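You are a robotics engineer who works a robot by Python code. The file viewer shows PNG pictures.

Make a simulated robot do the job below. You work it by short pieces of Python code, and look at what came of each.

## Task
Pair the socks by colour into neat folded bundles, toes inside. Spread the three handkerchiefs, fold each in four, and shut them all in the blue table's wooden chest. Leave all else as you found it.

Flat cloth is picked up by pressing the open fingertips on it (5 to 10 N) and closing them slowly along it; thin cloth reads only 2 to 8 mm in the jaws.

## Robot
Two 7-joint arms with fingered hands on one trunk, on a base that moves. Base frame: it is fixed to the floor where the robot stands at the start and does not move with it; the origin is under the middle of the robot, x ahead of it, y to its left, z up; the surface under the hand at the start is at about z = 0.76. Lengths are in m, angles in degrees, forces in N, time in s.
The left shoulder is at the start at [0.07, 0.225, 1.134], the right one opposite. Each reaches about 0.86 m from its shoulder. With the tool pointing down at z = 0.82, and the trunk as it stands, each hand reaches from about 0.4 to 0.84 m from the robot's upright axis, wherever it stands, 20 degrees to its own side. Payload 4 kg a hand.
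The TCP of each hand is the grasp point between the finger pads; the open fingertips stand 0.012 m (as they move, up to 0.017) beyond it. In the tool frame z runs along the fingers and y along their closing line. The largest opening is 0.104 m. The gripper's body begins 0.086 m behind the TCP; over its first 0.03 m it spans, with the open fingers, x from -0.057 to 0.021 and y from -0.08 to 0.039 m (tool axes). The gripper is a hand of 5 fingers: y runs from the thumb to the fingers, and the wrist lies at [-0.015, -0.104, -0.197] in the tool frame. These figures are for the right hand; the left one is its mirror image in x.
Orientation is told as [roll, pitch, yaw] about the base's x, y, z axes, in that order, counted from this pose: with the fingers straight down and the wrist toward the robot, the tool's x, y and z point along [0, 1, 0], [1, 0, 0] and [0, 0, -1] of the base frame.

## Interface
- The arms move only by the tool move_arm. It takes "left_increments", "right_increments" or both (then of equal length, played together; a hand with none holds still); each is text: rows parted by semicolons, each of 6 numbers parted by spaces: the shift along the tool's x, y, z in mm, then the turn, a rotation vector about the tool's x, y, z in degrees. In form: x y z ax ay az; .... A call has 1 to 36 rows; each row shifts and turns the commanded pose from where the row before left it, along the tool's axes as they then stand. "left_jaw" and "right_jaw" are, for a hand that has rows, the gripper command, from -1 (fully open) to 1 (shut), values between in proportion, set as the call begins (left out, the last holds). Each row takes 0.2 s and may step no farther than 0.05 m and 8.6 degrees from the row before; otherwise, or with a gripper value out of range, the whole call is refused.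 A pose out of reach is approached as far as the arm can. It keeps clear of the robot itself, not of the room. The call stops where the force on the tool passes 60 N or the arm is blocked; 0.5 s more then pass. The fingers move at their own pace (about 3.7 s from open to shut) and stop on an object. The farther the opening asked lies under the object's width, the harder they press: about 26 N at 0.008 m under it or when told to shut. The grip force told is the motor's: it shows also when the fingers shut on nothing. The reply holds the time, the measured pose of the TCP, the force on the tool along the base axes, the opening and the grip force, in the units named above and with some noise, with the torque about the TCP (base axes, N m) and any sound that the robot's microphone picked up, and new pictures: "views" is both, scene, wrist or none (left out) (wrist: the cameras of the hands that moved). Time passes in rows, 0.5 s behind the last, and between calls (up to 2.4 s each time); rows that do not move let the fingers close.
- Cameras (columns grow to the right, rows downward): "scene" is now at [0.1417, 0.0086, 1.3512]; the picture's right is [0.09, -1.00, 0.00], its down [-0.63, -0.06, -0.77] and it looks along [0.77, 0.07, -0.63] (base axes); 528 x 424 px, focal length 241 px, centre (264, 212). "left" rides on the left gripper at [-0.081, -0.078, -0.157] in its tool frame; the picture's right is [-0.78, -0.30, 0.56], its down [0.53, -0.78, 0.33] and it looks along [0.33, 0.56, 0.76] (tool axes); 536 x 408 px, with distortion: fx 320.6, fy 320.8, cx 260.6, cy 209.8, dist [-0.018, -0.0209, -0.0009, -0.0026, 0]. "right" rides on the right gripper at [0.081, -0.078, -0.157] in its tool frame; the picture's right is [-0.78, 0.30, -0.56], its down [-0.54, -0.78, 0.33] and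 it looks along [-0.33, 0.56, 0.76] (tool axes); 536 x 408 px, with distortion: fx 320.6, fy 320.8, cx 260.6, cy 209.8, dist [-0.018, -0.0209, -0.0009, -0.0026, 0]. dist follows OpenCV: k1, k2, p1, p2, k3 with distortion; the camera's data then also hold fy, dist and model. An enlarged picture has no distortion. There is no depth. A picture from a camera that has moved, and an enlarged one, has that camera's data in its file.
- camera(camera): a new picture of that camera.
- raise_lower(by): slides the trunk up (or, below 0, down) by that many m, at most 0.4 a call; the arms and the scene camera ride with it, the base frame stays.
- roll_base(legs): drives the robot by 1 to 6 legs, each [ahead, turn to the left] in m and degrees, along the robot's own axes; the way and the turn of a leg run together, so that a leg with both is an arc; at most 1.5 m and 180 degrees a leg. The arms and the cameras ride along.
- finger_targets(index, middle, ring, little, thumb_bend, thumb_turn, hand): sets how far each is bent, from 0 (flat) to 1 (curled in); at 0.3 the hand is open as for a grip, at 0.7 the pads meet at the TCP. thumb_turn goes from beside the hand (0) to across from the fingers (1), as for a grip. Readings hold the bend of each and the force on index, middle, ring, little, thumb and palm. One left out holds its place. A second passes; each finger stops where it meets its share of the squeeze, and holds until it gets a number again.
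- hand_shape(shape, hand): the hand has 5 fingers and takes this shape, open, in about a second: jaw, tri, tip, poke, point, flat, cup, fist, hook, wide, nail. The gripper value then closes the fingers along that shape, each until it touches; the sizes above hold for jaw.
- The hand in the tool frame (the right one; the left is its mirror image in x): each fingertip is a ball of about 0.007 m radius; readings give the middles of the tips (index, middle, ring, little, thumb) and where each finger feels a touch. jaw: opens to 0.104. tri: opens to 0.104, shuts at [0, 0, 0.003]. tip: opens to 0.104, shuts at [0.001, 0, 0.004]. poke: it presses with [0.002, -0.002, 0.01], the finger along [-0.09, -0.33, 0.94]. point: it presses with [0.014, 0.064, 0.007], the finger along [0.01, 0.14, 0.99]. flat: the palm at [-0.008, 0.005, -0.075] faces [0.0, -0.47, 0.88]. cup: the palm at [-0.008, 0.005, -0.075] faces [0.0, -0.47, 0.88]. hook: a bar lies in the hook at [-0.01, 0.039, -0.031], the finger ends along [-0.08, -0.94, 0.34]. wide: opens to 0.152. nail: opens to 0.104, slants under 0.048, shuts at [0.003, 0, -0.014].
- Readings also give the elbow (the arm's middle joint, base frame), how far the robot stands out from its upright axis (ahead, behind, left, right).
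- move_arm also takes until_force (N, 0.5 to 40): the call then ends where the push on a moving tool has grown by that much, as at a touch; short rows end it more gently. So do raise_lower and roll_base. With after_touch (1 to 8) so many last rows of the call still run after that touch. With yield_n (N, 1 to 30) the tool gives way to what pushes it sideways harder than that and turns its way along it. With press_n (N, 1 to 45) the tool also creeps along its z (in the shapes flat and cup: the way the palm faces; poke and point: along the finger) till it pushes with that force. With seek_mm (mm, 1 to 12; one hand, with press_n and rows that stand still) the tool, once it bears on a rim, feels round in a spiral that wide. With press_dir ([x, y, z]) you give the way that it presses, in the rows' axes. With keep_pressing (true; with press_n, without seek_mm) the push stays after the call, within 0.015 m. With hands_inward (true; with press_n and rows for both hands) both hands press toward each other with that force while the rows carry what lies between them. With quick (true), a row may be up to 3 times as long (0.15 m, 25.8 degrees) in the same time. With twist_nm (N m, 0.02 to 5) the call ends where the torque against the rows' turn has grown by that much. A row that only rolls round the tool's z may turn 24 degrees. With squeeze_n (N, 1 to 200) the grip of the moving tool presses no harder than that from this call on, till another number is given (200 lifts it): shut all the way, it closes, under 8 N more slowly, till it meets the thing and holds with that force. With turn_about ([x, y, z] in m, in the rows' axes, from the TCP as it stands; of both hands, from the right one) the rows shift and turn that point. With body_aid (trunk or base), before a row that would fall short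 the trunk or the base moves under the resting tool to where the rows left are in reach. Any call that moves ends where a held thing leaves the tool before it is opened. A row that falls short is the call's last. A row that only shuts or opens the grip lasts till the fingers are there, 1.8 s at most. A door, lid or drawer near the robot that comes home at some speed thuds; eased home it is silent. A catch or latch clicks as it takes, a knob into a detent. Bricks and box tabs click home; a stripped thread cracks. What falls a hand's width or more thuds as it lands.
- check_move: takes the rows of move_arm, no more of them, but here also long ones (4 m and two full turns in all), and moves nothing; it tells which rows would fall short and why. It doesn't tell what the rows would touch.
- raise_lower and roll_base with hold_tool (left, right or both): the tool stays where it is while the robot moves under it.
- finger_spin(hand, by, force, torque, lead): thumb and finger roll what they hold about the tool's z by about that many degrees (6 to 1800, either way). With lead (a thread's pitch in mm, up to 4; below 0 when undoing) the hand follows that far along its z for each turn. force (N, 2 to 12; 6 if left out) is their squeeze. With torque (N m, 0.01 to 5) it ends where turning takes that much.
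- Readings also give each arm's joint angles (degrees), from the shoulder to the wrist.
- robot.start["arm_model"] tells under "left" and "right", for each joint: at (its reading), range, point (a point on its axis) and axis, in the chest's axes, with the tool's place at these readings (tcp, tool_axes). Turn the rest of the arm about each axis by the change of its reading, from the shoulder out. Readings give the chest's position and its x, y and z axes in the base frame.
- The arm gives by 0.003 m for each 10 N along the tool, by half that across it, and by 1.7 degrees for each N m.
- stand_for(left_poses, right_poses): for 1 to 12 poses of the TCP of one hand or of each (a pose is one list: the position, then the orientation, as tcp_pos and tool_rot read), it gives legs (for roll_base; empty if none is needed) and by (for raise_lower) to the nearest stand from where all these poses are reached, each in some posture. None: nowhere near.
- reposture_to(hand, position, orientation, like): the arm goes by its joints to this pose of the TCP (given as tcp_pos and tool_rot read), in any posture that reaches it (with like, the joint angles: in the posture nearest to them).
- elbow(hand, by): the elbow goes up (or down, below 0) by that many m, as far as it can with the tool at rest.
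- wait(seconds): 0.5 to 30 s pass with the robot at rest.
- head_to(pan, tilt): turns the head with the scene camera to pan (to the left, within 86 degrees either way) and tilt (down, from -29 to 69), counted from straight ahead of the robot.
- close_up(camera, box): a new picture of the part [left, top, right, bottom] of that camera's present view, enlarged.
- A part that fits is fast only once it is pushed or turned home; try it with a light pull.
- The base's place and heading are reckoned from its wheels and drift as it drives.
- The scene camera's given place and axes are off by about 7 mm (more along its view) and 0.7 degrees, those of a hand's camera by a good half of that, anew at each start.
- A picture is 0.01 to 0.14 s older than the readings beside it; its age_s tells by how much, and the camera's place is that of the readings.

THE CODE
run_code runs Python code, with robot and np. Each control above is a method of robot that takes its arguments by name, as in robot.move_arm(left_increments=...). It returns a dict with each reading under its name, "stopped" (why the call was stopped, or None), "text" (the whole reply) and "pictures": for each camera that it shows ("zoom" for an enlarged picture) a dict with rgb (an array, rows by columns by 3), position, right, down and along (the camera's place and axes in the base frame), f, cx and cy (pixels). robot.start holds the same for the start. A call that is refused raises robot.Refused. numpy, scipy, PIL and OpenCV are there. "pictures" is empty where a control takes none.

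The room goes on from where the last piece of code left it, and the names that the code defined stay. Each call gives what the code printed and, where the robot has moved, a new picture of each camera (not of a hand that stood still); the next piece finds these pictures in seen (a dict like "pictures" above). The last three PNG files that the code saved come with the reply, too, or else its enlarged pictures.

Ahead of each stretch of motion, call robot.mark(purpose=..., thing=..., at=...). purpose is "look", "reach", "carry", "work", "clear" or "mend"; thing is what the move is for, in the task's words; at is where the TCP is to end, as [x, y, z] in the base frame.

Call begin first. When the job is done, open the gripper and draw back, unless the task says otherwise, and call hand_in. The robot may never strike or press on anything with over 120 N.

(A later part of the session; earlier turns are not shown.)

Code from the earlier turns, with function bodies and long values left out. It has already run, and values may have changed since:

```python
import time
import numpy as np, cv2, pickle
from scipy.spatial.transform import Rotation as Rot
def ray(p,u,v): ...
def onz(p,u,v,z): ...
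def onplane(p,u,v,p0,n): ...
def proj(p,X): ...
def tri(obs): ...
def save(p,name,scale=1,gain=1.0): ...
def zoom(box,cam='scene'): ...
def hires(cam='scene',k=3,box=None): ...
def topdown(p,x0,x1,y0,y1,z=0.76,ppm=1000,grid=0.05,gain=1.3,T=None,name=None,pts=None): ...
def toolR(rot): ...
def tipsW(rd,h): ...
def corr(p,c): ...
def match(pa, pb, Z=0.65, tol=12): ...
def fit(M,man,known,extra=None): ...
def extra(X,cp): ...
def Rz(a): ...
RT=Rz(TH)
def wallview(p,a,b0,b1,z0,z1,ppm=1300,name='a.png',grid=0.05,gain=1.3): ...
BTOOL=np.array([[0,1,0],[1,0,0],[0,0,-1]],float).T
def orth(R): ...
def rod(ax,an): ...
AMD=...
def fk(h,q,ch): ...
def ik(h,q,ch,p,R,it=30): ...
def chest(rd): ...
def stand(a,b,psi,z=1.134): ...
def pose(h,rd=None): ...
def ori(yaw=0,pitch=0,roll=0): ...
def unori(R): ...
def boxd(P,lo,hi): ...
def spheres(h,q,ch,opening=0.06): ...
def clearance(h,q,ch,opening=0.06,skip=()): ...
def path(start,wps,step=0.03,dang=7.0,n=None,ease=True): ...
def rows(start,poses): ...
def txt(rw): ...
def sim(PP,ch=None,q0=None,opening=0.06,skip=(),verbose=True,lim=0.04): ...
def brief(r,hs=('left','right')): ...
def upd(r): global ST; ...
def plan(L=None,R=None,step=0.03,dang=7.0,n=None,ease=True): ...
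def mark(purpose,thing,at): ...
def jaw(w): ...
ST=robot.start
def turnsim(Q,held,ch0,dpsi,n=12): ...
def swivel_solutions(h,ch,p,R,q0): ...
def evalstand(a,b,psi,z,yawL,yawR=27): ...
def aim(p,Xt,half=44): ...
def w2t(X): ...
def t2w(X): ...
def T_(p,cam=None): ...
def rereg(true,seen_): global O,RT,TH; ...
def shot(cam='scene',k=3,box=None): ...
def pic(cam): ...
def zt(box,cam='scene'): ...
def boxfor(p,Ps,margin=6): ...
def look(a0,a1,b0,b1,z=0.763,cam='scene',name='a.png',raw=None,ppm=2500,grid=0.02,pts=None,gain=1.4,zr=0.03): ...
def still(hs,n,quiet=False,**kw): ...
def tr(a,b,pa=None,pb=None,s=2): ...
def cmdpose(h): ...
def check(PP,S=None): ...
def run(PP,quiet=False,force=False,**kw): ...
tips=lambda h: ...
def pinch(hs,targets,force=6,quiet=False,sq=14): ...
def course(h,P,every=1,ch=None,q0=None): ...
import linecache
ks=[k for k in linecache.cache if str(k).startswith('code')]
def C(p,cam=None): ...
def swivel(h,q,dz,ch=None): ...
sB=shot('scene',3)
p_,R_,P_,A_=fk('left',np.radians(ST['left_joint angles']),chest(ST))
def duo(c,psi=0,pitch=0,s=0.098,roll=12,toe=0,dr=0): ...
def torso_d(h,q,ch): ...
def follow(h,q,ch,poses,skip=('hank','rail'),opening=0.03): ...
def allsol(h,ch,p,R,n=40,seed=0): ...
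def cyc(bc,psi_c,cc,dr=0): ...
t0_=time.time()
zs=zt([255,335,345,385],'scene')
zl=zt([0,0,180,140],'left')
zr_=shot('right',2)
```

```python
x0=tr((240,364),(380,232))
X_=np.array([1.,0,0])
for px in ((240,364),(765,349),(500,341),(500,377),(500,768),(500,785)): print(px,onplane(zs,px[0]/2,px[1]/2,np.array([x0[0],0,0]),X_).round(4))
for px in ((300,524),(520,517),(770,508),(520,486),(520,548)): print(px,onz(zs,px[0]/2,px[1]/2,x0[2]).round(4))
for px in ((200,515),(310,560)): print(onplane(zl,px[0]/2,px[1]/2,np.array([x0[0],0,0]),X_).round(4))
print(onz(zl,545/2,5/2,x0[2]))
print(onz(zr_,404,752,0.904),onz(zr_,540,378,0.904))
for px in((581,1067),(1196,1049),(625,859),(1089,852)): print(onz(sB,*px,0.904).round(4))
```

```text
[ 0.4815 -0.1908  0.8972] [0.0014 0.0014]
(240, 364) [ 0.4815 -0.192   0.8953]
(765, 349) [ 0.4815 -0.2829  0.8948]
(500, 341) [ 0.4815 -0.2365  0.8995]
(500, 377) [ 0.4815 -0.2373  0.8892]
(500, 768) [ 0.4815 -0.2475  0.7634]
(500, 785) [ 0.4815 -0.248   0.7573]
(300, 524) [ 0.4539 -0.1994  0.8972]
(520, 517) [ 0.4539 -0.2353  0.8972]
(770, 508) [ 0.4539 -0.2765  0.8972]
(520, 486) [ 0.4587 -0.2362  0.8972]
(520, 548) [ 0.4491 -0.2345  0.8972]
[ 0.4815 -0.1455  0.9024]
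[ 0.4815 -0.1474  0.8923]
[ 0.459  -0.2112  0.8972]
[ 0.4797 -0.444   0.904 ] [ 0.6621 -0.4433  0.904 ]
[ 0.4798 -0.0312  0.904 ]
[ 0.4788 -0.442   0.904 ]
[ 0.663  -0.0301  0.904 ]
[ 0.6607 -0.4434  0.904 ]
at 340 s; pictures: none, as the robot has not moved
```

```python
def rot_about(P,c,ang):
    Rr=Rz(np.radians(ang)); c=np.array([c[0],c[1],0]); return (Rr@(P[0]-c)+c,Rr@P[1])
def layW(cc,psi_c,psi2=None):
    u_=np.array([np.cos(np.radians(psi_c)),np.sin(np.radians(psi_c)),0]); cc=np.array([*cc,0]); Z=np.array([0,0,1.])
    return [duo(cc+0.07*u_+1.03*Z,psi_c,40),duo(cc+0.0*u_+0.885*Z,psi_c,35),duo(cc-0.10*u_+0.785*Z,psi_c,33),duo(cc-0.09*u_+0.83*Z,psi_c,15,roll=6,toe=6),duo(cc+0.775*Z,psi_c,0,roll=3,toe=12),duo(cc+0.90*Z,psi_c,5),duo(cc-0.08*u_+0.785*Z,psi_c,30)]
AX=np.array([0.0387,-0.1531])
for zt_ in (1.20,1.25,1.30):
  for psi_b in (27,):
    ch0=stand(*AX,0,zt_); ch1=stand(*AX,psi_b,zt_); bc=-0.207
    Wa=[duo([0.58,bc,1.145],0,125),duo([0.633,bc,1.187],0,125),duo([0.56,bc,1.165],0,112),duo([0.48,bc+0.02,1.15],0,80),duo([0.52,-0.13,1.14],-10,55)]
    for h in('left','right'):
        Pa=path(Wa[0][h],[w[h] for w in Wa[1:]],step=0.05,dang=10)
        Pb=path(rot_about(Pa[-1],AX,psi_b),[w[h] for w in layW((0.52,0.23),15)],step=0.05,dang=10)
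        out=[]
        for q in allsol(h,ch0,*Wa[0][h],n=30):
            ra=follow(h,q,ch0,Pa); rb=follow(h,ra['Q'][-1],ch1,Pb)
            out.append((max(ra['err'],rb['err'])>0.002,min(ra['torso'],rb['torso'])<0,min(ra['cl'][0],rb['cl'][0])<0.01,-min(ra['margin'],rb['margin']),np.degrees(q).round(),ra,rb))
        out.sort(key=lambda x:x[:4])
        for o_ in out[:3]: print(zt_,psi_b,h,o_[4],[{k:v for k,v in x.items() if k!='Q'} for x in o_[5:]],np.degrees(o_[6]['Q'][-1]).round())
```

```text
1.2 27 left [ 32.  22. -55.  93.  46.  67. -45.] [{'err': 0.0383, 'margin': 1, 'jm': (4, 6), 'cl': (0.025, 'chest', 'fore', 0), 'torso': 0.094}, {'err': 0.022, 'margin': 1, 'jm': (3, 13), 'cl': (0.046, 'handle', 'fore', 20), 'torso': 0.199}] [ 27.  60. -66. 100. -43. -18. 115.]
1.2 27 left [  44.   28.  -73.   93. -120.  -78.  127.] [{'err': 0.0379, 'margin': 1, 'jm': (4, 6), 'cl': (0.028, 'chest', 'fore', 0), 'torso': 0.109}, {'err': 0.0002, 'margin': 6, 'jm': (4, 0), 'cl': (0.038, 'handle', 'upper', 18), 'torso': 0.177}] [  8.  51. -37. 100.  -2. -12.  62.]
1.2 27 left [  30.   21.  -53.   93. -136.  -66.  137.] [{'err': 0.0383, 'margin': 1, 'jm': (4, 6), 'cl': (0.024, 'chest', 'fore', 0), 'torso': 0.08}, {'err': 0.0002, 'margin': 6, 'jm': (4, 0), 'cl': (0.058, 'handle', 'upper', 18), 'torso': 0.169}] [  3.  46. -29. 100.  19. -13.  35.]
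1.2 27 right [  28.   36.  -49.   98. -131.  -70.  145.] [{'err': 0.0491, 'margin': 1, 'jm': (4, 5), 'cl': (0.027, 'chest', 'fore', 0), 'torso': 0.103}, {'err': 0.0002, 'margin': 4, 'jm': (4, 0), 'cl': (0.003, 'chandle', 'upper', 0), 'torso': 0.078}] [ 14.   6. -61.  95. -48. -68.  85.]
1.2 27 right [  47.   44.  -77.   98. -115.  -85.  135.] [{'err': 0.0485, 'margin': 1, 'jm': (4, 5), 'cl': (0.028, 'chest', 'fore', 0), 'torso': 0.103}, {'err': 0.0002, 'margin': 4, 'jm': (4, 0), 'cl': (0.007, 'chandle', 'upper', 13), 'torso': 0.112}] [ 32.  12. -82.  95. -35. -81. 100.]
1.2 27 right [ 10.  -7.   3.  98. -20.  57.  19.] [{'err': 0.0501, 'margin': 1, 'jm': (4, 5), 'cl': (0.016, 'chest', 'fore', 0), 'torso': -0.048}, {'err': 0.0002, 'margin': 2, 'jm': (2, 4), 'cl': (0.055, 'chest', 'fore', 15), 'torso': -0.071}] [ -5. -11. -36.  95. -61. -46.  66.]
1.25 27 left [ 30.  21. -58.  86.  43.  75. -41.] [{'err': 0.0137, 'margin': 1, 'jm': (4, 7), 'cl': (0.028, 'chest', 'fore', 0), 'torso': 0.095}, {'err': 0.0261, 'margin': 1, 'jm': (3, 15), 'cl': (0.059, 'handle', 'fore', 8), 'torso': 0.191}] [  65.   52. -125.   91.  119.   41.  -22.]
1.25 27 left [  38.   24.  -69.   86. -127.  -81.  133.] [{'err': 0.0136, 'margin': 1, 'jm': (4, 7), 'cl': (0.028, 'chest', 'fore', 0), 'torso': 0.097}, {'err': 0.0001, 'margin': 8, 'jm': (4, 0), 'cl': (0.059, 'handle', 'upper', 6), 'torso': 0.165}] [  7.  46. -38.  91. -21.  -6.  76.]
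1.25 27 left [ 13.   1. -24.  86.   4.  63. -15.] [{'err': 0.0136, 'margin': 1, 'jm': (4, 7), 'cl': (0.023, 'chest', 'fore', 0), 'torso': -0.01}, {'err': 0.0002, 'margin': 8, 'jm': (4, 0), 'cl': (0.123, 'frame', 'fore', 18), 'torso': 0.07}] [ -4.  17.   1.  91.  64. -29. -41.]
1.25 27 right [  23.   32.  -46.   90. -139.  -75.  150.] [{'err': 0.0226, 'margin': 1, 'jm': (4, 6), 'cl': (0.028, 'chest', 'fore', 0), 'torso': 0.094}, {'err': 0.0002, 'margin': 6, 'jm': (4, 0), 'cl': (0.047, 'chest', 'fore', 15), 'torso': 0.033}] [  2.  -3. -46.  86. -62. -51.  83.]
1.25 27 right [ 9.  5. -9. 90. -1. 64.  2.] [{'err': 0.0229, 'margin': 1, 'jm': (4, 6), 'cl': (0.023, 'chest', 'fore', 0), 'torso': -0.079}, {'err': 0.0002, 'margin': 2, 'jm': (2, 4), 'cl': (0.062, 'chest', 'fore', 15), 'torso': -0.074}] [ -7. -15. -30.  86. -72. -36.  74.]
1.25 27 right [ 29.  36. -57.  90.  49.  80. -35.] [{'err': 0.0224, 'margin': 1, 'jm': (4, 6), 'cl': (0.028, 'chest', 'fore', 0), 'torso': 0.097}, {'err': 0.0002, 'margin': 3, 'jm': (2, 17), 'cl': (0.054, 'chandle', 'upper', 2), 'torso': -0.035}] [  -7.  -14.  -30.   86.  108.   36. -106.]
1.3 27 left [ 13.   2. -26.  76.   6.  73. -16.] [{'err': 0.0001, 'margin': 4, 'jm': (4, 8), 'cl': (0.028, 'chest', 'fore', 0), 'torso': 0.009}, {'err': 0.0002, 'margin': 12, 'jm': (4, 0), 'cl': (0.123, 'frame', 'fore', 18), 'torso': 0.064}] [ -2.  23. -11.  80.  86. -17. -57.]
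1.3 27 left [  30.   19.  -61.   76. -138.  -83.  141.] [{'err': 0.0002, 'margin': 4, 'jm': (4, 8), 'cl': (0.028, 'chest', 'fore', 0), 'torso': 0.097}, {'err': 0.0002, 'margin': 12, 'jm': (4, 0), 'cl': (0.077, 'handle', 'fore', 19), 'torso': 0.15}] [  5.  37. -33.  80. -28.   2.  75.]
1.3 27 left [  9. -13.  -6.  76. -18.  74.   1.] [{'err': 0.0001, 'margin': 4, 'jm': (4, 8), 'cl': (0.028, 'chest', 'fore', 0), 'torso': -0.033}, {'err': 0.0002, 'margin': 12, 'jm': (4, 0), 'cl': (0.089, 'handle', 'fore', 18), 'torso': 0.132}] [  6.  38. -36.  80.  30.   2.  19.]
1.3 27 right [  27.   32.  -57.   81. -135.  -86.  149.] [{'err': 0.0002, 'margin': 3, 'jm': (4, 8), 'cl': (0.028, 'chest', 'fore', 0), 'torso': 0.093}, {'err': 0.0001, 'margin': 10, 'jm': (4, 0), 'cl': (0.056, 'chest', 'fore', 15), 'torso': 0.048}] [  6.  -1. -52.  75. -66. -51.  97.]
1.3 27 right [ 21.  28. -46.  81.  37.  82. -25.] [{'err': 0.0001, 'margin': 3, 'jm': (4, 8), 'cl': (0.028, 'chest', 'fore', 0), 'torso': 0.073}, {'err': 0.0002, 'margin': 3, 'jm': (2, 18), 'cl': (0.064, 'chest', 'fore', 15), 'torso': -0.049}] [ -7. -17. -24.  75.  92.  30. -91.]
1.3 27 right [  9.   6. -11.  81.   1.  73.   0.] [{'err': 0.0001, 'margin': 3, 'jm': (4, 8), 'cl': (0.028, 'chest', 'fore', 0), 'torso': -0.064}, {'err': 0.0002, 'margin': 2, 'jm': (2, 8), 'cl': (0.065, 'chest', 'fore', 15), 'torso': -0.064}] [ -7. -18. -24.  75. -89. -29.  89.]
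at 340 s; pictures: none, as the robot has not moved
```

```python
def show(x): return {k:v for k,v in x.items() if k!='Q'},np.degrees(x['Q'][-1]).round()
for dz in (0.12,0.16):
    ch0=stand(*AX,-0.36,1.136+dz); ch1=stand(*AX,27,1.136+dz); bc=-0.207
    pre=duo([0.575,bc,1.165],0,125)
    Wa=[duo([0.633,bc,1.187],0,125),duo([0.55,bc,1.17],0,123),duo([0.45,bc,1.17],0,118),duo([0.52,bc+0.02,1.16],0,85),duo([0.56,-0.15,1.14],-8,52)]
    for h in('left','right'):
        q0_=np.radians(ST[h+'_joint angles']); st_=(pose(h)[0]+[0,0,dz],pose(h)[1])
        vias={'left':[[([0.44,-0.04,1.0],ori(-40,25)),([0.53,-0.07,1.10],ori(-15,75,-10))],[([0.45,0.0,1.0],ori(-30,15)),([0.54,-0.02,1.10],ori(0,70,-10))]],
              'right':[[([0.56,-0.38,1.09],ori(0,40,8)),([0.57,-0.33,1.12],ori(0,85,12))],[([0.56,-0.38,1.09],ori(30,40,8)),([0.57,-0.33,1.12],ori(30,85,12))],[([0.56,-0.38,1.09],ori(-30,40,8)),([0.57,-0.33,1.12],ori(-25,85,12))]]}[h]
        for via in vias:
            P0_=path(st_,via+[pre[h]],step=0.05,dang=7); r0=follow(h,q0_,ch0,P0_,skip=())
            Pa=path(pre[h],[w[h] for w in Wa],step=0.04,dang=7); ra=follow(h,r0['Q'][-1],ch0,Pa)
            Pb=path(rot_about(Pa[-1],AX,27),[w[h] for w in layW((0.52,0.23),15)],step=0.04,dang=7); rb=follow(h,ra['Q'][-1],ch1,Pb)
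            print(dz,h); [print('   ',*show(x)) for x in(r0,ra,rb)]
```

```text
0.12 left
    {'err': 0.0051, 'margin': 1, 'jm': (4, 4), 'cl': (0.026, 'chest', 'fore', 20), 'torso': -0.053} [  8. -21.   0.  89. -31.  66.  11.]
    {'err': 0.0002, 'margin': 2, 'jm': (2, 7), 'cl': (0.034, 'chest', 'fore', 0), 'torso': -0.072} [ 16.  25. -23. 136.  -1. -53.  37.]
    {'err': 0.0002, 'margin': 13, 'jm': (4, 0), 'cl': (0.073, 'handle', 'upper', 22), 'torso': 0.147} [  4.  41. -31.  90.  24.  -5.  26.]
0.12 left
    {'err': 0.0139, 'margin': 1, 'jm': (4, 4), 'cl': (0.026, 'chest', 'fore', 22), 'torso': 0.117} [  28.   21.  -55.   89. -138.  -71.  138.]
    {'err': 0.0002, 'margin': 7, 'jm': (4, 14), 'cl': (0.036, 'chest', 'fore', 0), 'torso': 0.111} [ 24.  38. -35. 136.  -7. -54.  56.]
    {'err': 0.0002, 'margin': 13, 'jm': (4, 0), 'cl': (0.061, 'handle', 'upper', 4), 'torso': 0.161} [  5.  43. -35.  90.  -2.  -5.  55.]
0.12 right
    {'err': 0.0872, 'margin': 1, 'jm': (5, 5), 'cl': (0.018, 'hank', 'tip', 19), 'torso': 0.101} [  13.   19.  -17.   90. -163.  -64. -171.]
    {'err': 0.0966, 'margin': 1, 'jm': (5, 0), 'cl': (0.034, 'chest', 'fore', 0), 'torso': 0.08} [   5.    5.   -4.  142. -163.   56. -171.]
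    {'err': 0.1554, 'margin': 1, 'jm': (5, 0), 'cl': (-0.02, 'chest', 'wrist', 9), 'torso': 0.005} [  74.  -13. -146.   84. -163.   87.  -23.]
0.12 right
    {'err': 0.0872, 'margin': 1, 'jm': (5, 19), 'cl': (0.018, 'hank', 'tip', 22), 'torso': 0.121} [  13.   19.  -17.   90. -163.  -64. -171.]
    {'err': 0.0966, 'margin': 1, 'jm': (5, 0), 'cl': (0.034, 'chest', 'fore', 0), 'torso': 0.08} [   5.    5.   -4.  142. -163.   56. -171.]
    {'err': 0.1554, 'margin': 1, 'jm': (5, 0), 'cl': (-0.02, 'chest', 'wrist', 9), 'torso': 0.005} [  74.  -13. -146.   84. -163.   87.  -23.]
0.12 right
    {'err': 0.2913, 'margin': 1, 'jm': (3, 9), 'cl': (-0.01, 'hank', 'tip', 14), 'torso': 0.101} [ 135.  -12. -146.  124. -163.  114.  -17.]
    {'err': 0.2836, 'margin': 1, 'jm': (3, 0), 'cl': (0.086, 'wall', 'tip', 1), 'torso': 0.064} [ 129.    6. -146.  140. -163.  102.  -20.]
    {'err': 0.0182, 'margin': 1, 'jm': (3, 0), 'cl': (0.069, 'chest', 'palm', 24), 'torso': 0.104} [  74.  -13. -146.   84. -163.   87.  -23.]
0.16 left
    {'err': 0.0002, 'margin': 3, 'jm': (2, 20), 'cl': (0.026, 'chest', 'fore', 20), 'torso': -0.056} [  8. -20.   2.  82. -30.  73.   9.]
    {'err': 0.0001, 'margin': 2, 'jm': (2, 7), 'cl': (0.036, 'chest', 'fore', 0), 'torso': -0.07} [ 10.  27. -25. 134.  -7. -45.  40.]
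    {'err': 0.0001, 'margin': 15, 'jm': (4, 0), 'cl': (0.079, 'handle', 'fore', 23), 'torso': 0.145} [  5.  38. -35.  81.  12.   1.  37.]
0.16 left
    {'err': 0.0, 'margin': 3, 'jm': (4, 7), 'cl': (0.026, 'chest', 'fore', 22), 'torso': 0.117} [  31.   22.  -63.   82. -135.  -80.  137.]
    {'err': 0.0001, 'margin': 10, 'jm': (4, 15), 'cl': (0.036, 'chest', 'fore', 0), 'torso': 0.129} [ 25.  45. -45. 134. -19. -50.  71.]
    {'err': 0.0002, 'margin': 15, 'jm': (4, 0), 'cl': (0.074, 'handle', 'fore', 24), 'torso': 0.149} [  5.  38. -33.  81. -27.   1.  74.]
0.16 right
    {'err': 0.0884, 'margin': 1, 'jm': (5, 5), 'cl': (0.018, 'hank', 'tip', 19), 'torso': 0.1} [  13.   18.  -19.   82. -163.  -72. -171.]
    {'err': 0.1012, 'margin': 1, 'jm': (5, 0), 'cl': (0.034, 'chest', 'fore', 0), 'torso': 0.076} [  -2.    6.   -5.  138. -163.   46. -171.]
    {'err': 0.15, 'margin': 1, 'jm': (5, 0), 'cl': (-0.021, 'chest', 'wrist', 9), 'torso': 0.003} [  68.  -14. -146.   76. -163.   84.  -24.]
0.16 right
    {'err': 0.0884, 'margin': 1, 'jm': (5, 18), 'cl': (0.018, 'hank', 'tip', 22), 'torso': 0.118} [  13.   18.  -19.   82. -163.  -72. -171.]
    {'err': 0.1012, 'margin': 1, 'jm': (5, 0), 'cl': (0.034, 'chest', 'fore', 0), 'torso': 0.076} [  -2.    6.   -5.  138. -163.   46. -171.]
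    {'err': 0.15, 'margin': 1, 'jm': (5, 0), 'cl': (-0.021, 'chest', 'wrist', 9), 'torso': 0.003} [  68.  -14. -146.   76. -163.   84.  -24.]
0.16 right
    {'err': 0.3103, 'margin': 1, 'jm': (5, 7), 'cl': (-0.02, 'hank', 'tip', 15), 'torso': 0.103} [ 129.  -13. -146.  120. -163.  114.  -17.]
    {'err': 0.3027, 'margin': 1, 'jm': (3, 0), 'cl': (0.072, 'wall', 'tip', 1), 'torso': 0.067} [ 121.    3. -146.  137. -163.  107.  -19.]
    {'err': 0.0338, 'margin': 1, 'jm': (3, 0), 'cl': (0.07, 'chest', 'palm', 24), 'torso': 0.098} [  68.  -14. -146.   76. -163.   84.  -24.]
at 340 s; pictures: none, as the robot has not moved
```

```python
dz=0.14; ch0=stand(*AX,-0.36,1.136+dz); q0_=np.radians(ST['right_joint angles'])
def jlin(h,qa,qb,ch,opening=0.104):
    w={}; T_p=[]
    for t in np.linspace(0,1,41):
        q=qa+(qb-qa)*t; T_p.append(fk(h,q,ch)[0])
        for k,(d_,n_) in clearance(h,q,ch,opening).items():
            if d_<w.get(k,(0.08,))[0]: w[k]=(round(float(d_),3),n_,round(t,2))
    T_p=np.array(T_p); u_=T_p[-1]-T_p[0]; tt=np.clip((T_p-T_p[0])@u_/(u_@u_),0,1); dev=np.linalg.norm(T_p-T_p[0]-tt[:,None]*u_,axis=1).max()
    return w,round(dev,3),T_p[::8].round(2).tolist()
for tgt in (([0.50,-0.33,1.16],ori(0,122,12)),([0.47,-0.36,1.14],ori(0,120,12)),([0.47,-0.42,1.14],ori(-10,120,12)),([0.45,-0.40,1.10],ori(0,110,12))):
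    q1,e=ik('right',np.radians([27,32,-57,95,-135,-86,149]),ch0,np.array(tgt[0]),tgt[1],80)
    print(tgt[0],np.degrees(q1).round(),round(e,4),jlin('right',q0_,q1,ch0),round(torso_d('right',q1,ch0),3))
    pre=duo([0.585,-0.207,1.168],0,125)
    print('    ',*show(follow('right',q1,ch0,path((np.array(tgt[0]),tgt[1]),[pre['right']]),skip=())))
```

```text
[0.5, -0.33, 1.16] [  17.   46.  -55.  106. -131.  -81.  140.] 0.0 ({'rail': (0.035, 'tip', np.float64(0.55)), 'hank': (-0.012, 'tip', np.float64(0.6)), 'wall': (0.074, 'tip', np.float64(0.35)), 'chest': (0.06, 'cam', np.float64(0.85)), 'chandle': (0.06, 'cam', np.float64(0.9))}, np.float64(0.143), [[0.54, -0.42, 1.13], [0.59, -0.29, 1.14], [0.61, -0.25, 1.19], [0.61, -0.27, 1.2], [0.58, -0.29, 1.18], [0.5, -0.33, 1.16]]) 0.178
     {'err': 0.0, 'margin': 25, 'jm': (7, 3), 'cl': (0.017, 'hank', 'tip', 3), 'torso': 0.166} [  29.   34.  -55.   88. -132.  -79.  147.]
[0.47, -0.36, 1.14] [  11.   52.  -55.  108. -131.  -86.  141.] 0.0001 ({'rail': (0.053, 'tip', np.float64(0.52)), 'hank': (0.002, 'fing', np.float64(0.22)), 'chest': (0.046, 'cam', np.float64(0.8)), 'chandle': (0.049, 'cam', np.float64(0.88))}, np.float64(0.168), [[0.54, -0.42, 1.13], [0.59, -0.3, 1.13], [0.6, -0.26, 1.17], [0.6, -0.28, 1.18], [0.56, -0.32, 1.16], [0.47, -0.36, 1.14]]) 0.185
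     {'err': 0.0, 'margin': 25, 'jm': (7, 5), 'cl': (0.017, 'hank', 'tip', 5), 'torso': 0.165} [  29.   34.  -55.   88. -133.  -79.  147.]
[0.47, -0.42, 1.14] [   6.   56.  -50.  108. -126.  -90.  137.] 0.0 ({'rail': (0.051, 'tip', np.float64(0.52)), 'hank': (0.001, 'tip', np.float64(0.62)), 'wall': (0.079, 'tip', np.float64(0.32)), 'chest': (0.046, 'cam', np.float64(0.82)), 'chandle': (0.07, 'cam', np.float64(0.9))}, np.float64(0.163), [[0.54, -0.42, 1.13], [0.59, -0.3, 1.14], [0.61, -0.28, 1.18], [0.6, -0.32, 1.19], [0.56, -0.37, 1.16], [0.47, -0.42, 1.14]]) 0.191
     {'err': 0.0, 'margin': 25, 'jm': (7, 6), 'cl': (0.017, 'hank', 'tip', 6), 'torso': 0.165} [  29.   34.  -55.   88. -133.  -79.  147.]
[0.45, -0.4, 1.1] [   3.   59.  -55.  110. -125.  -88.  144.] 0.0 ({'rail': (0.064, 'cam', np.float64(0.28)), 'hank': (0.019, 'fing', np.float64(0.2)), 'chest': (0.031, 'cam', np.float64(0.75)), 'chandle': (0.064, 'cam', np.float64(0.82))}, np.float64(0.153), [[0.54, -0.42, 1.13], [0.58, -0.31, 1.12], [0.6, -0.28, 1.15], [0.59, -0.31, 1.14], [0.54, -0.35, 1.11], [0.45, -0.4, 1.1]]) 0.183
     {'err': 0.0, 'margin': 25, 'jm': (7, 6), 'cl': (0.017, 'hank', 'tip', 6), 'torso': 0.165} [  29.   34.  -55.   88. -133.  -79.  147.]
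at 340 s; pictures: none, as the robot has not moved
```

```python
st_=(pose('right')[0]+[0,0,dz],pose('right')[1])
for mid in (([0.44,-0.50,1.08],ori(0,10)),([0.42,-0.56,1.08],ori(-20,15)),([0.42,-0.5,1.04],ori(-10,15)),([0.45,-0.58,1.10],ori(-30,25))):
    r0=follow('right',q0_,ch0,path(st_,[mid]),skip=()); print(mid[0],*show(r0))
    for tgt in (([0.49,-0.35,1.16],ori(0,122,12)),([0.46,-0.42,1.15],ori(-5,122,12))):
        q1,e=ik('right',np.radians([27,32,-57,95,-135,-86,149]),ch0,np.array(tgt[0]),tgt[1],80)
        print('    ',tgt[0],np.degrees(q1).round(),jlin('right',r0['Q'][-1],q1,ch0,0.05))
```

```text
[0.44, -0.5, 1.08] {'err': 0.0027, 'margin': 1, 'jm': (4, 5), 'cl': (0.083, 'hank', 'fing', 0), 'torso': 0.214} [  52.  103.  -61.  143. -133.   48. -118.]
     [0.49, -0.35, 1.16] [  15.   49.  -54.  107. -131.  -83.  141.] ({'hank': (0.067, 'tip', np.float64(0.55)), 'chest': (0.063, 'cam', np.float64(0.8)), 'chandle': (0.067, 'cam', np.float64(0.9))}, np.float64(0.058), [[0.44, -0.5, 1.08], [0.49, -0.38, 1.11], [0.52, -0.32, 1.17], [0.53, -0.33, 1.19], [0.53, -0.34, 1.18], [0.49, -0.35, 1.16]])
     [0.46, -0.42, 1.15] [   7.   59.  -51.  108. -128.  -92.  141.] ({'hank': (0.077, 'tip', np.float64(0.5)), 'chest': (0.066, 'cam', np.float64(0.8))}, np.float64(0.099), [[0.44, -0.5, 1.08], [0.49, -0.38, 1.11], [0.51, -0.34, 1.17], [0.52, -0.36, 1.19], [0.51, -0.39, 1.18], [0.46, -0.42, 1.15]])
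[0.42, -0.56, 1.08] {'err': 0.0203, 'margin': 1, 'jm': (4, 5), 'cl': (0.082, 'rail', 'palm', 0), 'torso': 0.208} [  49.  110.  -65.  143. -148.   52.  -96.]
     [0.49, -0.35, 1.16] [  15.   49.  -54.  107. -131.  -83.  141.] ({'chest': (0.058, 'cam', np.float64(0.78)), 'hank': (0.08, 'tip', np.float64(0.78)), 'chandle': (0.065, 'cam', np.float64(0.88))}, np.float64(0.052), [[0.43, -0.58, 1.08], [0.49, -0.43, 1.08], [0.51, -0.35, 1.13], [0.52, -0.33, 1.16], [0.52, -0.33, 1.17], [0.49, -0.35, 1.16]])
     [0.46, -0.42, 1.15] [   7.   59.  -51.  108. -128.  -92.  141.] ({'chest': (0.064, 'cam', np.float64(0.78))}, np.float64(0.081), [[0.43, -0.58, 1.08], [0.48, -0.44, 1.08], [0.5, -0.37, 1.13], [0.51, -0.36, 1.16], [0.5, -0.38, 1.16], [0.46, -0.42, 1.15]])
[0.42, -0.5, 1.04] {'err': 0.0343, 'margin': 1, 'jm': (4, 4), 'cl': (0.082, 'hank', 'fing', 0), 'torso': 0.215} [  76.  101.  -98.  143. -158.   53. -101.]
     [0.49, -0.35, 1.16] [  15.   49.  -54.  107. -131.  -83.  141.] ({'chest': (0.056, 'cam', np.float64(0.78)), 'chandle': (0.059, 'cam', np.float64(0.88))}, np.float64(0.078), [[0.44, -0.52, 1.03], [0.48, -0.39, 1.05], [0.49, -0.3, 1.1], [0.51, -0.28, 1.15], [0.51, -0.3, 1.16], [0.49, -0.35, 1.16]])
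     [0.46, -0.42, 1.15] [   7.   59.  -51.  108. -128.  -92.  141.] ({'chest': (0.06, 'cam', np.float64(0.78))}, np.float64(0.114), [[0.44, -0.52, 1.03], [0.47, -0.39, 1.05], [0.48, -0.32, 1.1], [0.5, -0.32, 1.15], [0.5, -0.35, 1.16], [0.46, -0.42, 1.15]])
[0.45, -0.58, 1.1] {'err': 0.0184, 'margin': 1, 'jm': (4, 5), 'cl': (0.081, 'rail', 'palm', 0), 'torso': 0.215} [  81.  101.  -92.  143. -161.   71.  -91.]
     [0.49, -0.35, 1.16] [  15.   49.  -54.  107. -131.  -83.  141.] ({'hank': (0.075, 'tip', np.float64(0.75)), 'chest': (0.059, 'cam', np.float64(0.8)), 'chandle': (0.061, 'cam', np.float64(0.88))}, np.float64(0.076), [[0.46, -0.59, 1.1], [0.52, -0.44, 1.08], [0.53, -0.33, 1.11], [0.53, -0.29, 1.15], [0.52, -0.3, 1.17], [0.49, -0.35, 1.16]])
     [0.46, -0.42, 1.15] [   7.   59.  -51.  108. -128.  -92.  141.] ({'chest': (0.061, 'cam', np.float64(0.78))}, np.float64(0.115), [[0.46, -0.59, 1.1], [0.51, -0.45, 1.08], [0.52, -0.35, 1.11], [0.52, -0.32, 1.15], [0.51, -0.35, 1.16], [0.46, -0.42, 1.15]])
at 340 s; pictures: none, as the robot has not moved
```

```python
mark('clear','red sock bundle',pose('left')[0]+[0,0,0.14])
r=upd(robot.raise_lower(by=0.14)); brief(r); print(chest(ST)[0])
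WL=[([0.47,0.02,1.01],ori(-30,15)),([0.545,-0.01,1.10],ori(0,68,-10)),([0.53,-0.06,1.16],ori(0,122,-12))]
WR=[([0.455,-0.49,1.08],ori(0,5))]
PP=plan(L=WL,R=WR,step=0.04,dang=7); Q=sim(PP,opening=0.05); print(*show(follow('left',np.radians(ST['left_joint angles']),chest(ST),PP['left'],skip=()))); print(check(PP))
zs=look(0.28,0.5,-0.33,0.05,z=0.78,name=None,raw='a.png',gain=1.8)
```

```text
t 342.4 stopped None {}
  left [ 0.3846 -0.0622  0.925 ] [-62.1  -0.   -0.1] F [-1.4, 1.2, -1.1] w 0.0627 g 0.1 [0.0, 0.0, 0.1, 0.0, 0.1, 0.1] elb [0.26  0.334 1.143] q [47.0, 56.4, -78.5, 134.3, 45.5, -52.6, 18.1]
  right [ 0.5372 -0.4168  1.1289] [-0.6 -0.2  0.1] F [-0.1, -2.1, 0.2] w 0.1037 g 0.1 [0.0, 0.0, 0.0, 0.1, 0.0, 0.0] elb [ 0.258 -0.669  1.229] q [68.9, 63.9, -54.8, 124.5, -119.2, 87.2, -126.1]
[ 0.0392 -0.1531  1.2755]
left n 23 err 0.0000 q [  25.   34.  -62.  100. -131.  -77.  133.] elbow [0.24  0.24  1.023] max b 0.381 {}
right n 23 err 0.0001 q [  55.   95.  -59.  140. -124.   58. -124.] elbow [ 0.1   -0.709  1.292] max b -0.670 {}
between arms (np.float64(0.297), 'cam', 'cam', 15)
{'err': 0.0, 'margin': 3, 'jm': (4, 8), 'cl': (0.052, 'chest', 'fore', 22), 'torso': 0.12} [  25.   34.  -62.  100. -131.  -77.  133.]
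True
at 342 s; pictures: scene, right, left, a.png
```

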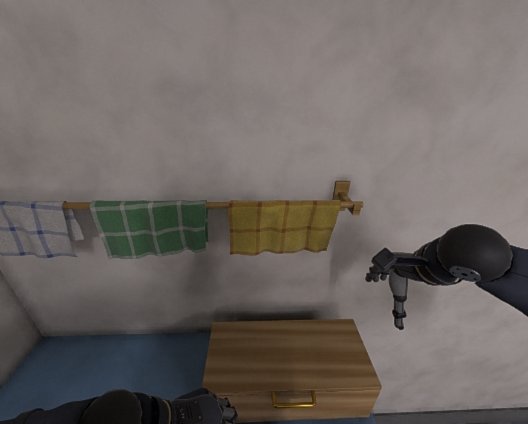

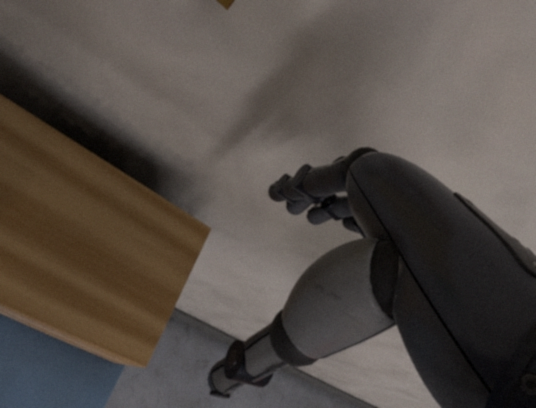

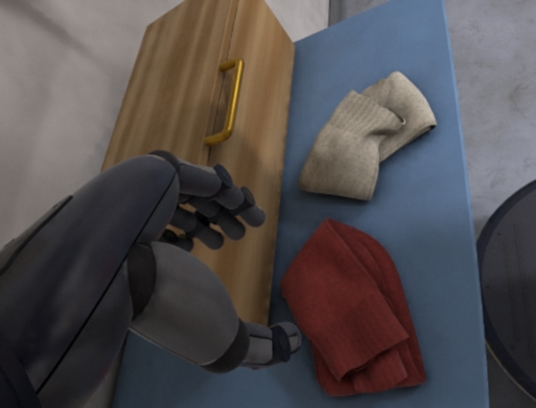

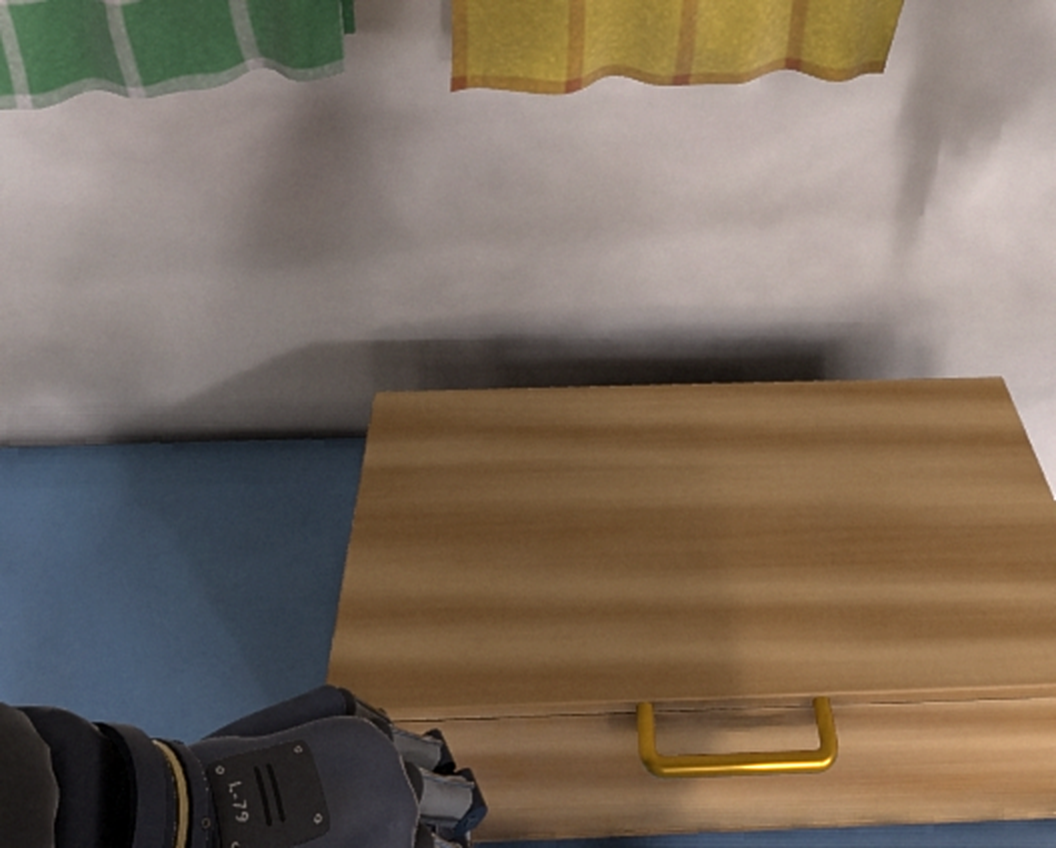

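```python
sC=shot('scene',3,[0,150,400,300])
mark('reach','yellow handkerchief, by the corners of its hem',[0.633,-0.11,1.187])
r=run(PP,left_jaw=jaw(0.04),right_jaw=jaw(0.04))
tgt=(np.array([0.49,-0.35,1.16]),ori(0,122,12))
q1,e=ik('right',np.radians([15,49,-54,107,-131,-83,141]),chest(ST),*tgt,80)
print(np.degrees(q1).round(),jlin('right',np.radians(ST['right_joint angles']),q1,chest(ST),0.04))
def rpy_base(Rt): return Rot.from_matrix(RT@Rt@BTOOL.T).as_euler('xyz',degrees=True)
print(rpy_base(pose('left')[1]),ST['left_tool_rot'],rpy_base(pose('right')[1]),ST['right_tool_rot'],rpy_base(tgt[1]),np.abs(RT.T@toolR(rpy_base(tgt[1]))-tgt[1]).max())
```

```text
t 347.4 stopped None {}
  left [ 0.53   -0.0598  1.1599] [179.4  57.6 168.5] F [-2.5, 1.1, -0.1] w 0.0391 g 0.1 [0.0, 0.1, 0.0, 0.1, 0.0, 0.1] elb [0.241 0.24  1.023] q [25.3, 33.8, -62.0, 99.0, -131.0, -77.9, 133.5]
  right [ 0.4547 -0.4906  1.0805] [-0.1  5.2  0.1] F [0.6, -0.2, 0.5] w 0.0403 g 0.1 [0.0, 0.0, 0.0, 0.0, 0.0, 0.0] elb [ 0.099 -0.709  1.293] q [54.7, 95.6, -58.3, 139.7, -124.6, 57.5, -123.7]
[  15.   49.  -54.  107. -131.  -83.  141.] ({'hank': (0.047, 'tip', np.float64(0.52)), 'chest': (0.062, 'cam', np.float64(0.82)), 'chandle': (0.066, 'cam', np.float64(0.9))}, np.float64(0.076), [[0.45, -0.49, 1.08], [0.51, -0.37, 1.11], [0.54, -0.32, 1.17], [0.55, -0.32, 1.19], [0.54, -0.33, 1.18], [0.49, -0.35, 1.16]])
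[ 168.5  -57.6 -159.4] [168.5, -57.6, -159.4] [ 0.1 -5.2 21.1] [0.1, -5.2, 21.1] [-168.      -58.     -158.8099] 1.1102230246251565e-16
at 347 s; pictures: scene, right, left, 762_zoom.png, 763_zoom.png, 764_zoom.png
```

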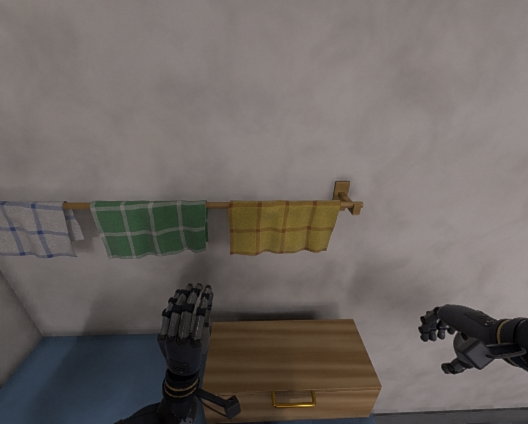

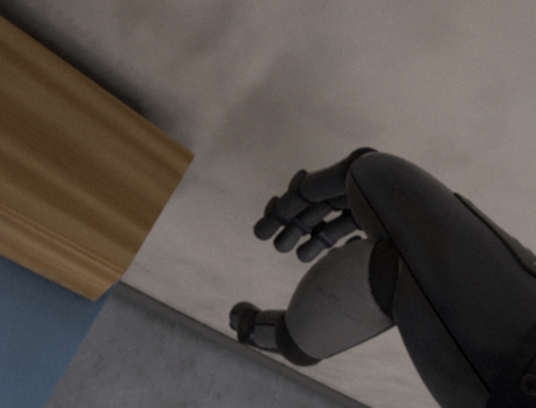

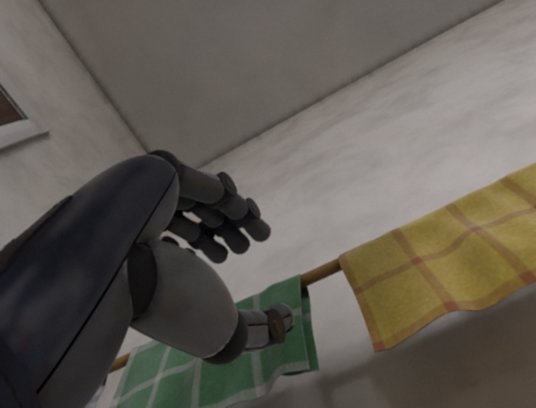

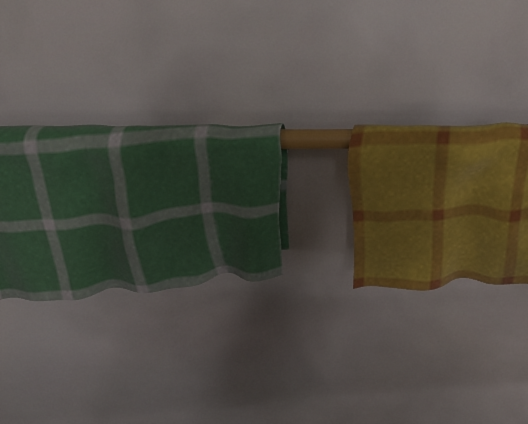

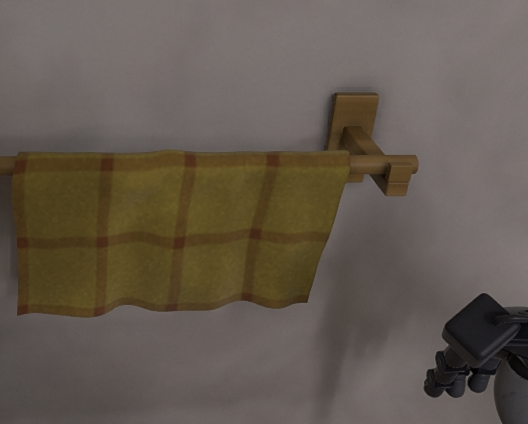

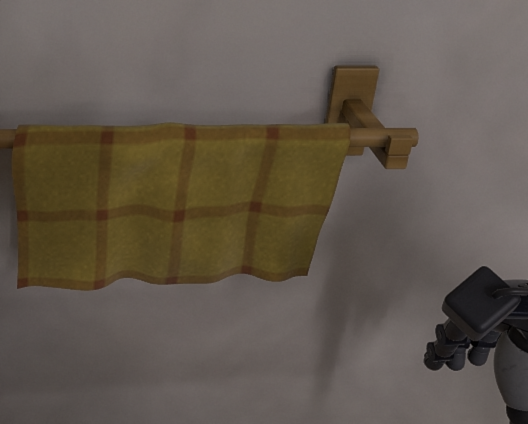

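```python
def repost(h,tgt,like):
    q1,e=ik(h,np.radians(like),chest(ST),np.array(tgt[0],float),tgt[1],80)
    print(np.degrees(q1).round(),e,jlin(h,np.radians(ST[h+'_joint angles']),q1,chest(ST),ST[h+'_width'])[:2])
    r=upd(robot.reposture_to(hand=h,position=[float(x) for x in t2w(tgt[0])],orientation=[float(x) for x in rpy_base(tgt[1])],like=[float(x) for x in np.degrees(q1)]))
    brief(r,[h]); return r
mark('reach','yellow handkerchief, by the corners of its hem',[0.633,-0.305,1.19])
r=repost('right',([0.48,-0.365,1.155],ori(0,122,12)),[13,52,-54,107,-131,-85,141])
zs=zt([210,180,370,270],'scene'); save(zs,'a.png',2,1.6)
zl=zt([280,190,536,408],'left'); save(zl,'b.png',2,1.6)
zr_=zt([0,150,320,408],'right'); save(zr_,'c.png',2,1.6)
```

```text
[  13.   52.  -54.  107. -130.  -85.  142.] 7.109075281020629e-05 ({'hank': (0.05, 'tip', np.float64(0.5)), 'chest': (0.061, 'cam', np.float64(0.82)), 'chandle': (0.069, 'cam', np.float64(0.9))}, np.float64(0.085))
Traceback (most recent call last):
  File "code133", line 7, in <module>
    r=repost('right',([0.48,-0.365,1.155],ori(0,122,12)),[13,52,-54,107,-131,-85,141])
  File "code133", line 4, in repost
    r=upd(robot.reposture_to(hand=h,position=[float(x) for x in t2w(tgt[0])],orientation=[float(x) for x in rpy_base(tgt[1])],like=[float(x) for x in np.degrees(q1)]))
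          ~~~~~~~~~~~~~~~~~~^^^^^^^^^^^^^^^^^^^^^^^^^^^^^^^^^^^^^^^^^^^^^^^^^^^^^^^^^^^^^^^^^^^^^^^^^^^^^^^^^^^^^^^^^^^^^^^^^^^^^^^^^^^^^^^^^^^^^^^^^^^^^^^^^^^^^^^^^^
Refused: it found no way there; nothing moved
at 347 s; pictures: scene
```

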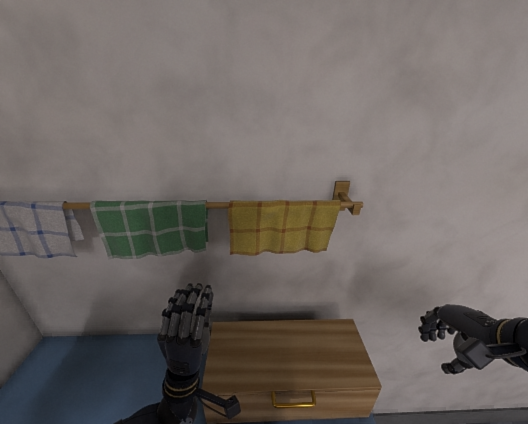

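```python
qa=np.radians(ST['right_joint angles']); ch=chest(ST)
for tgt,like in ((([0.50,-0.44,1.10],ori(0,60,8)),[30,70,-55,135,-40,-60,80]),(([0.50,-0.42,1.12],ori(0,90,10)),[20,60,-55,125,-90,-70,110]),((pose('right')[0],pose('right')[1]),[55,95,-58,140,56,-57,56]),(([0.50,-0.46,1.09],ori(0,35,5)),[40,80,-55,138,10,-50,60])):
    q1,e=ik('right',np.radians(like),ch,np.array(tgt[0]),tgt[1],80); print(tgt[0],np.degrees(q1).round(),round(e,4),jlin('right',qa,q1,ch,0.04))
q1,e=ik('right',np.radians([13,52,-54,107,-131,-85,141]),ch,np.array([0.48,-0.365,1.155]),ori(0,122,12),80)
Pj=[fk('right',qa+(q1-qa)*t,ch)[:2] for t in np.linspace(0,1,37)[1:]]
rw=rows(pose('right'),Pj); print(np.linalg.norm(rw[:,3:],axis=1).max(),np.linalg.norm(rw[:,:3],axis=1).max())
print(*show(follow('right',qa,ch,Pj,skip=())))
print(robot.check_move(right_increments=txt(rows(cmdpose('right'),Pj)))['text'])
```

```text
[0.5, -0.44, 1.1] [ 13.  88. -57. 139. -63. -60. 129.] 0.0 ({}, np.float64(0.118), [[0.45, -0.49, 1.08], [0.45, -0.37, 1.1], [0.47, -0.33, 1.14], [0.5, -0.36, 1.15], [0.5, -0.4, 1.13], [0.5, -0.44, 1.1]])
[0.5, -0.42, 1.12] [  11.   71.  -60.  123. -100.  -75.  138.] 0.0 ({}, np.float64(0.091), [[0.45, -0.49, 1.08], [0.48, -0.37, 1.1], [0.5, -0.33, 1.14], [0.52, -0.35, 1.16], [0.52, -0.38, 1.14], [0.5, -0.42, 1.12]])
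[ 0.4547 -0.4906  1.0805] [ 55.  96. -58. 140.  55. -58.  56.] 0.0001 ({'rail': (0.07, 'tip', np.float64(0.68))}, np.float64(0.238), [[0.45, -0.49, 1.08], [0.43, -0.35, 1.14], [0.48, -0.33, 1.25], [0.54, -0.42, 1.27], [0.54, -0.49, 1.18], [0.45, -0.49, 1.08]])
[0.5, -0.46, 1.09] [ 32.  96. -57. 143. -11. -45. 103.] 0.0008 ({}, np.float64(0.156), [[0.45, -0.49, 1.08], [0.44, -0.37, 1.11], [0.46, -0.33, 1.17], [0.5, -0.37, 1.19], [0.51, -0.42, 1.15], [0.5, -0.46, 1.09]])
9.323888562599834 21.871287827908713
{'err': 0.0002, 'margin': 5, 'jm': (4, 0), 'cl': (0.052, 'hank', 'tip', 17), 'torso': 0.204} [  37.   57.  -85.  107. -120.  -98.  133.]
every row is in reach
right fingertips at the last pose, as now bent (base frame): [[0.564, -0.169, 1.179], [0.573, -0.183, 1.181], [0.578, -0.199, 1.182], [0.577, -0.218, 1.179], [0.594, -0.164, 1.133]]
at 347 s; pictures: scene
```

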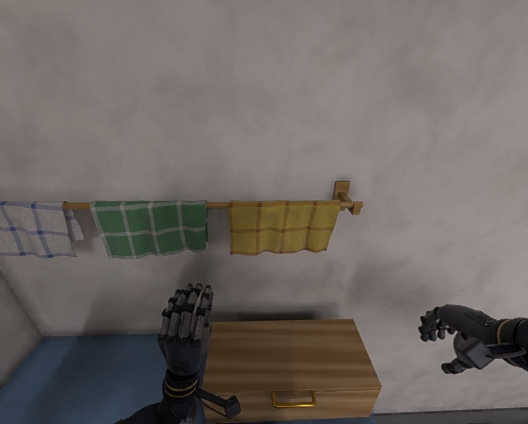

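```python
Pj=[fk('right',qa+(q1-qa)*t,ch)[:2] for t in np.linspace(0,1,43)[1:]]
r=run({'right':Pj[:30]},quiet=True); r=run({'right':Pj[30:]})
zs=zt([210,180,370,270],'scene'); save(zs,'a.png',2,1.6)
zl=zt([280,190,536,408],'left'); save(zl,'b.png',2,1.6)
zr_=zt([0,150,320,408],'right'); save(zr_,'c.png',2,1.6)
```

```text
t 356.6 stopped None {}
  right [ 0.48   -0.3647  1.1549] [-179.8   58.  -167.9] F [-0.1, 0.3, 0.1] w 0.0403 g 0.2 [0.0, 0.1, 0.1, 0.0, 0.0, 0.0] elb [ 0.224 -0.645  1.12 ] q [36.7, 57.0, -84.8, 107.4, -120.3, -98.0, 133.7]
at 357 s; pictures: scene, right, a.png, b.png, c.png
```

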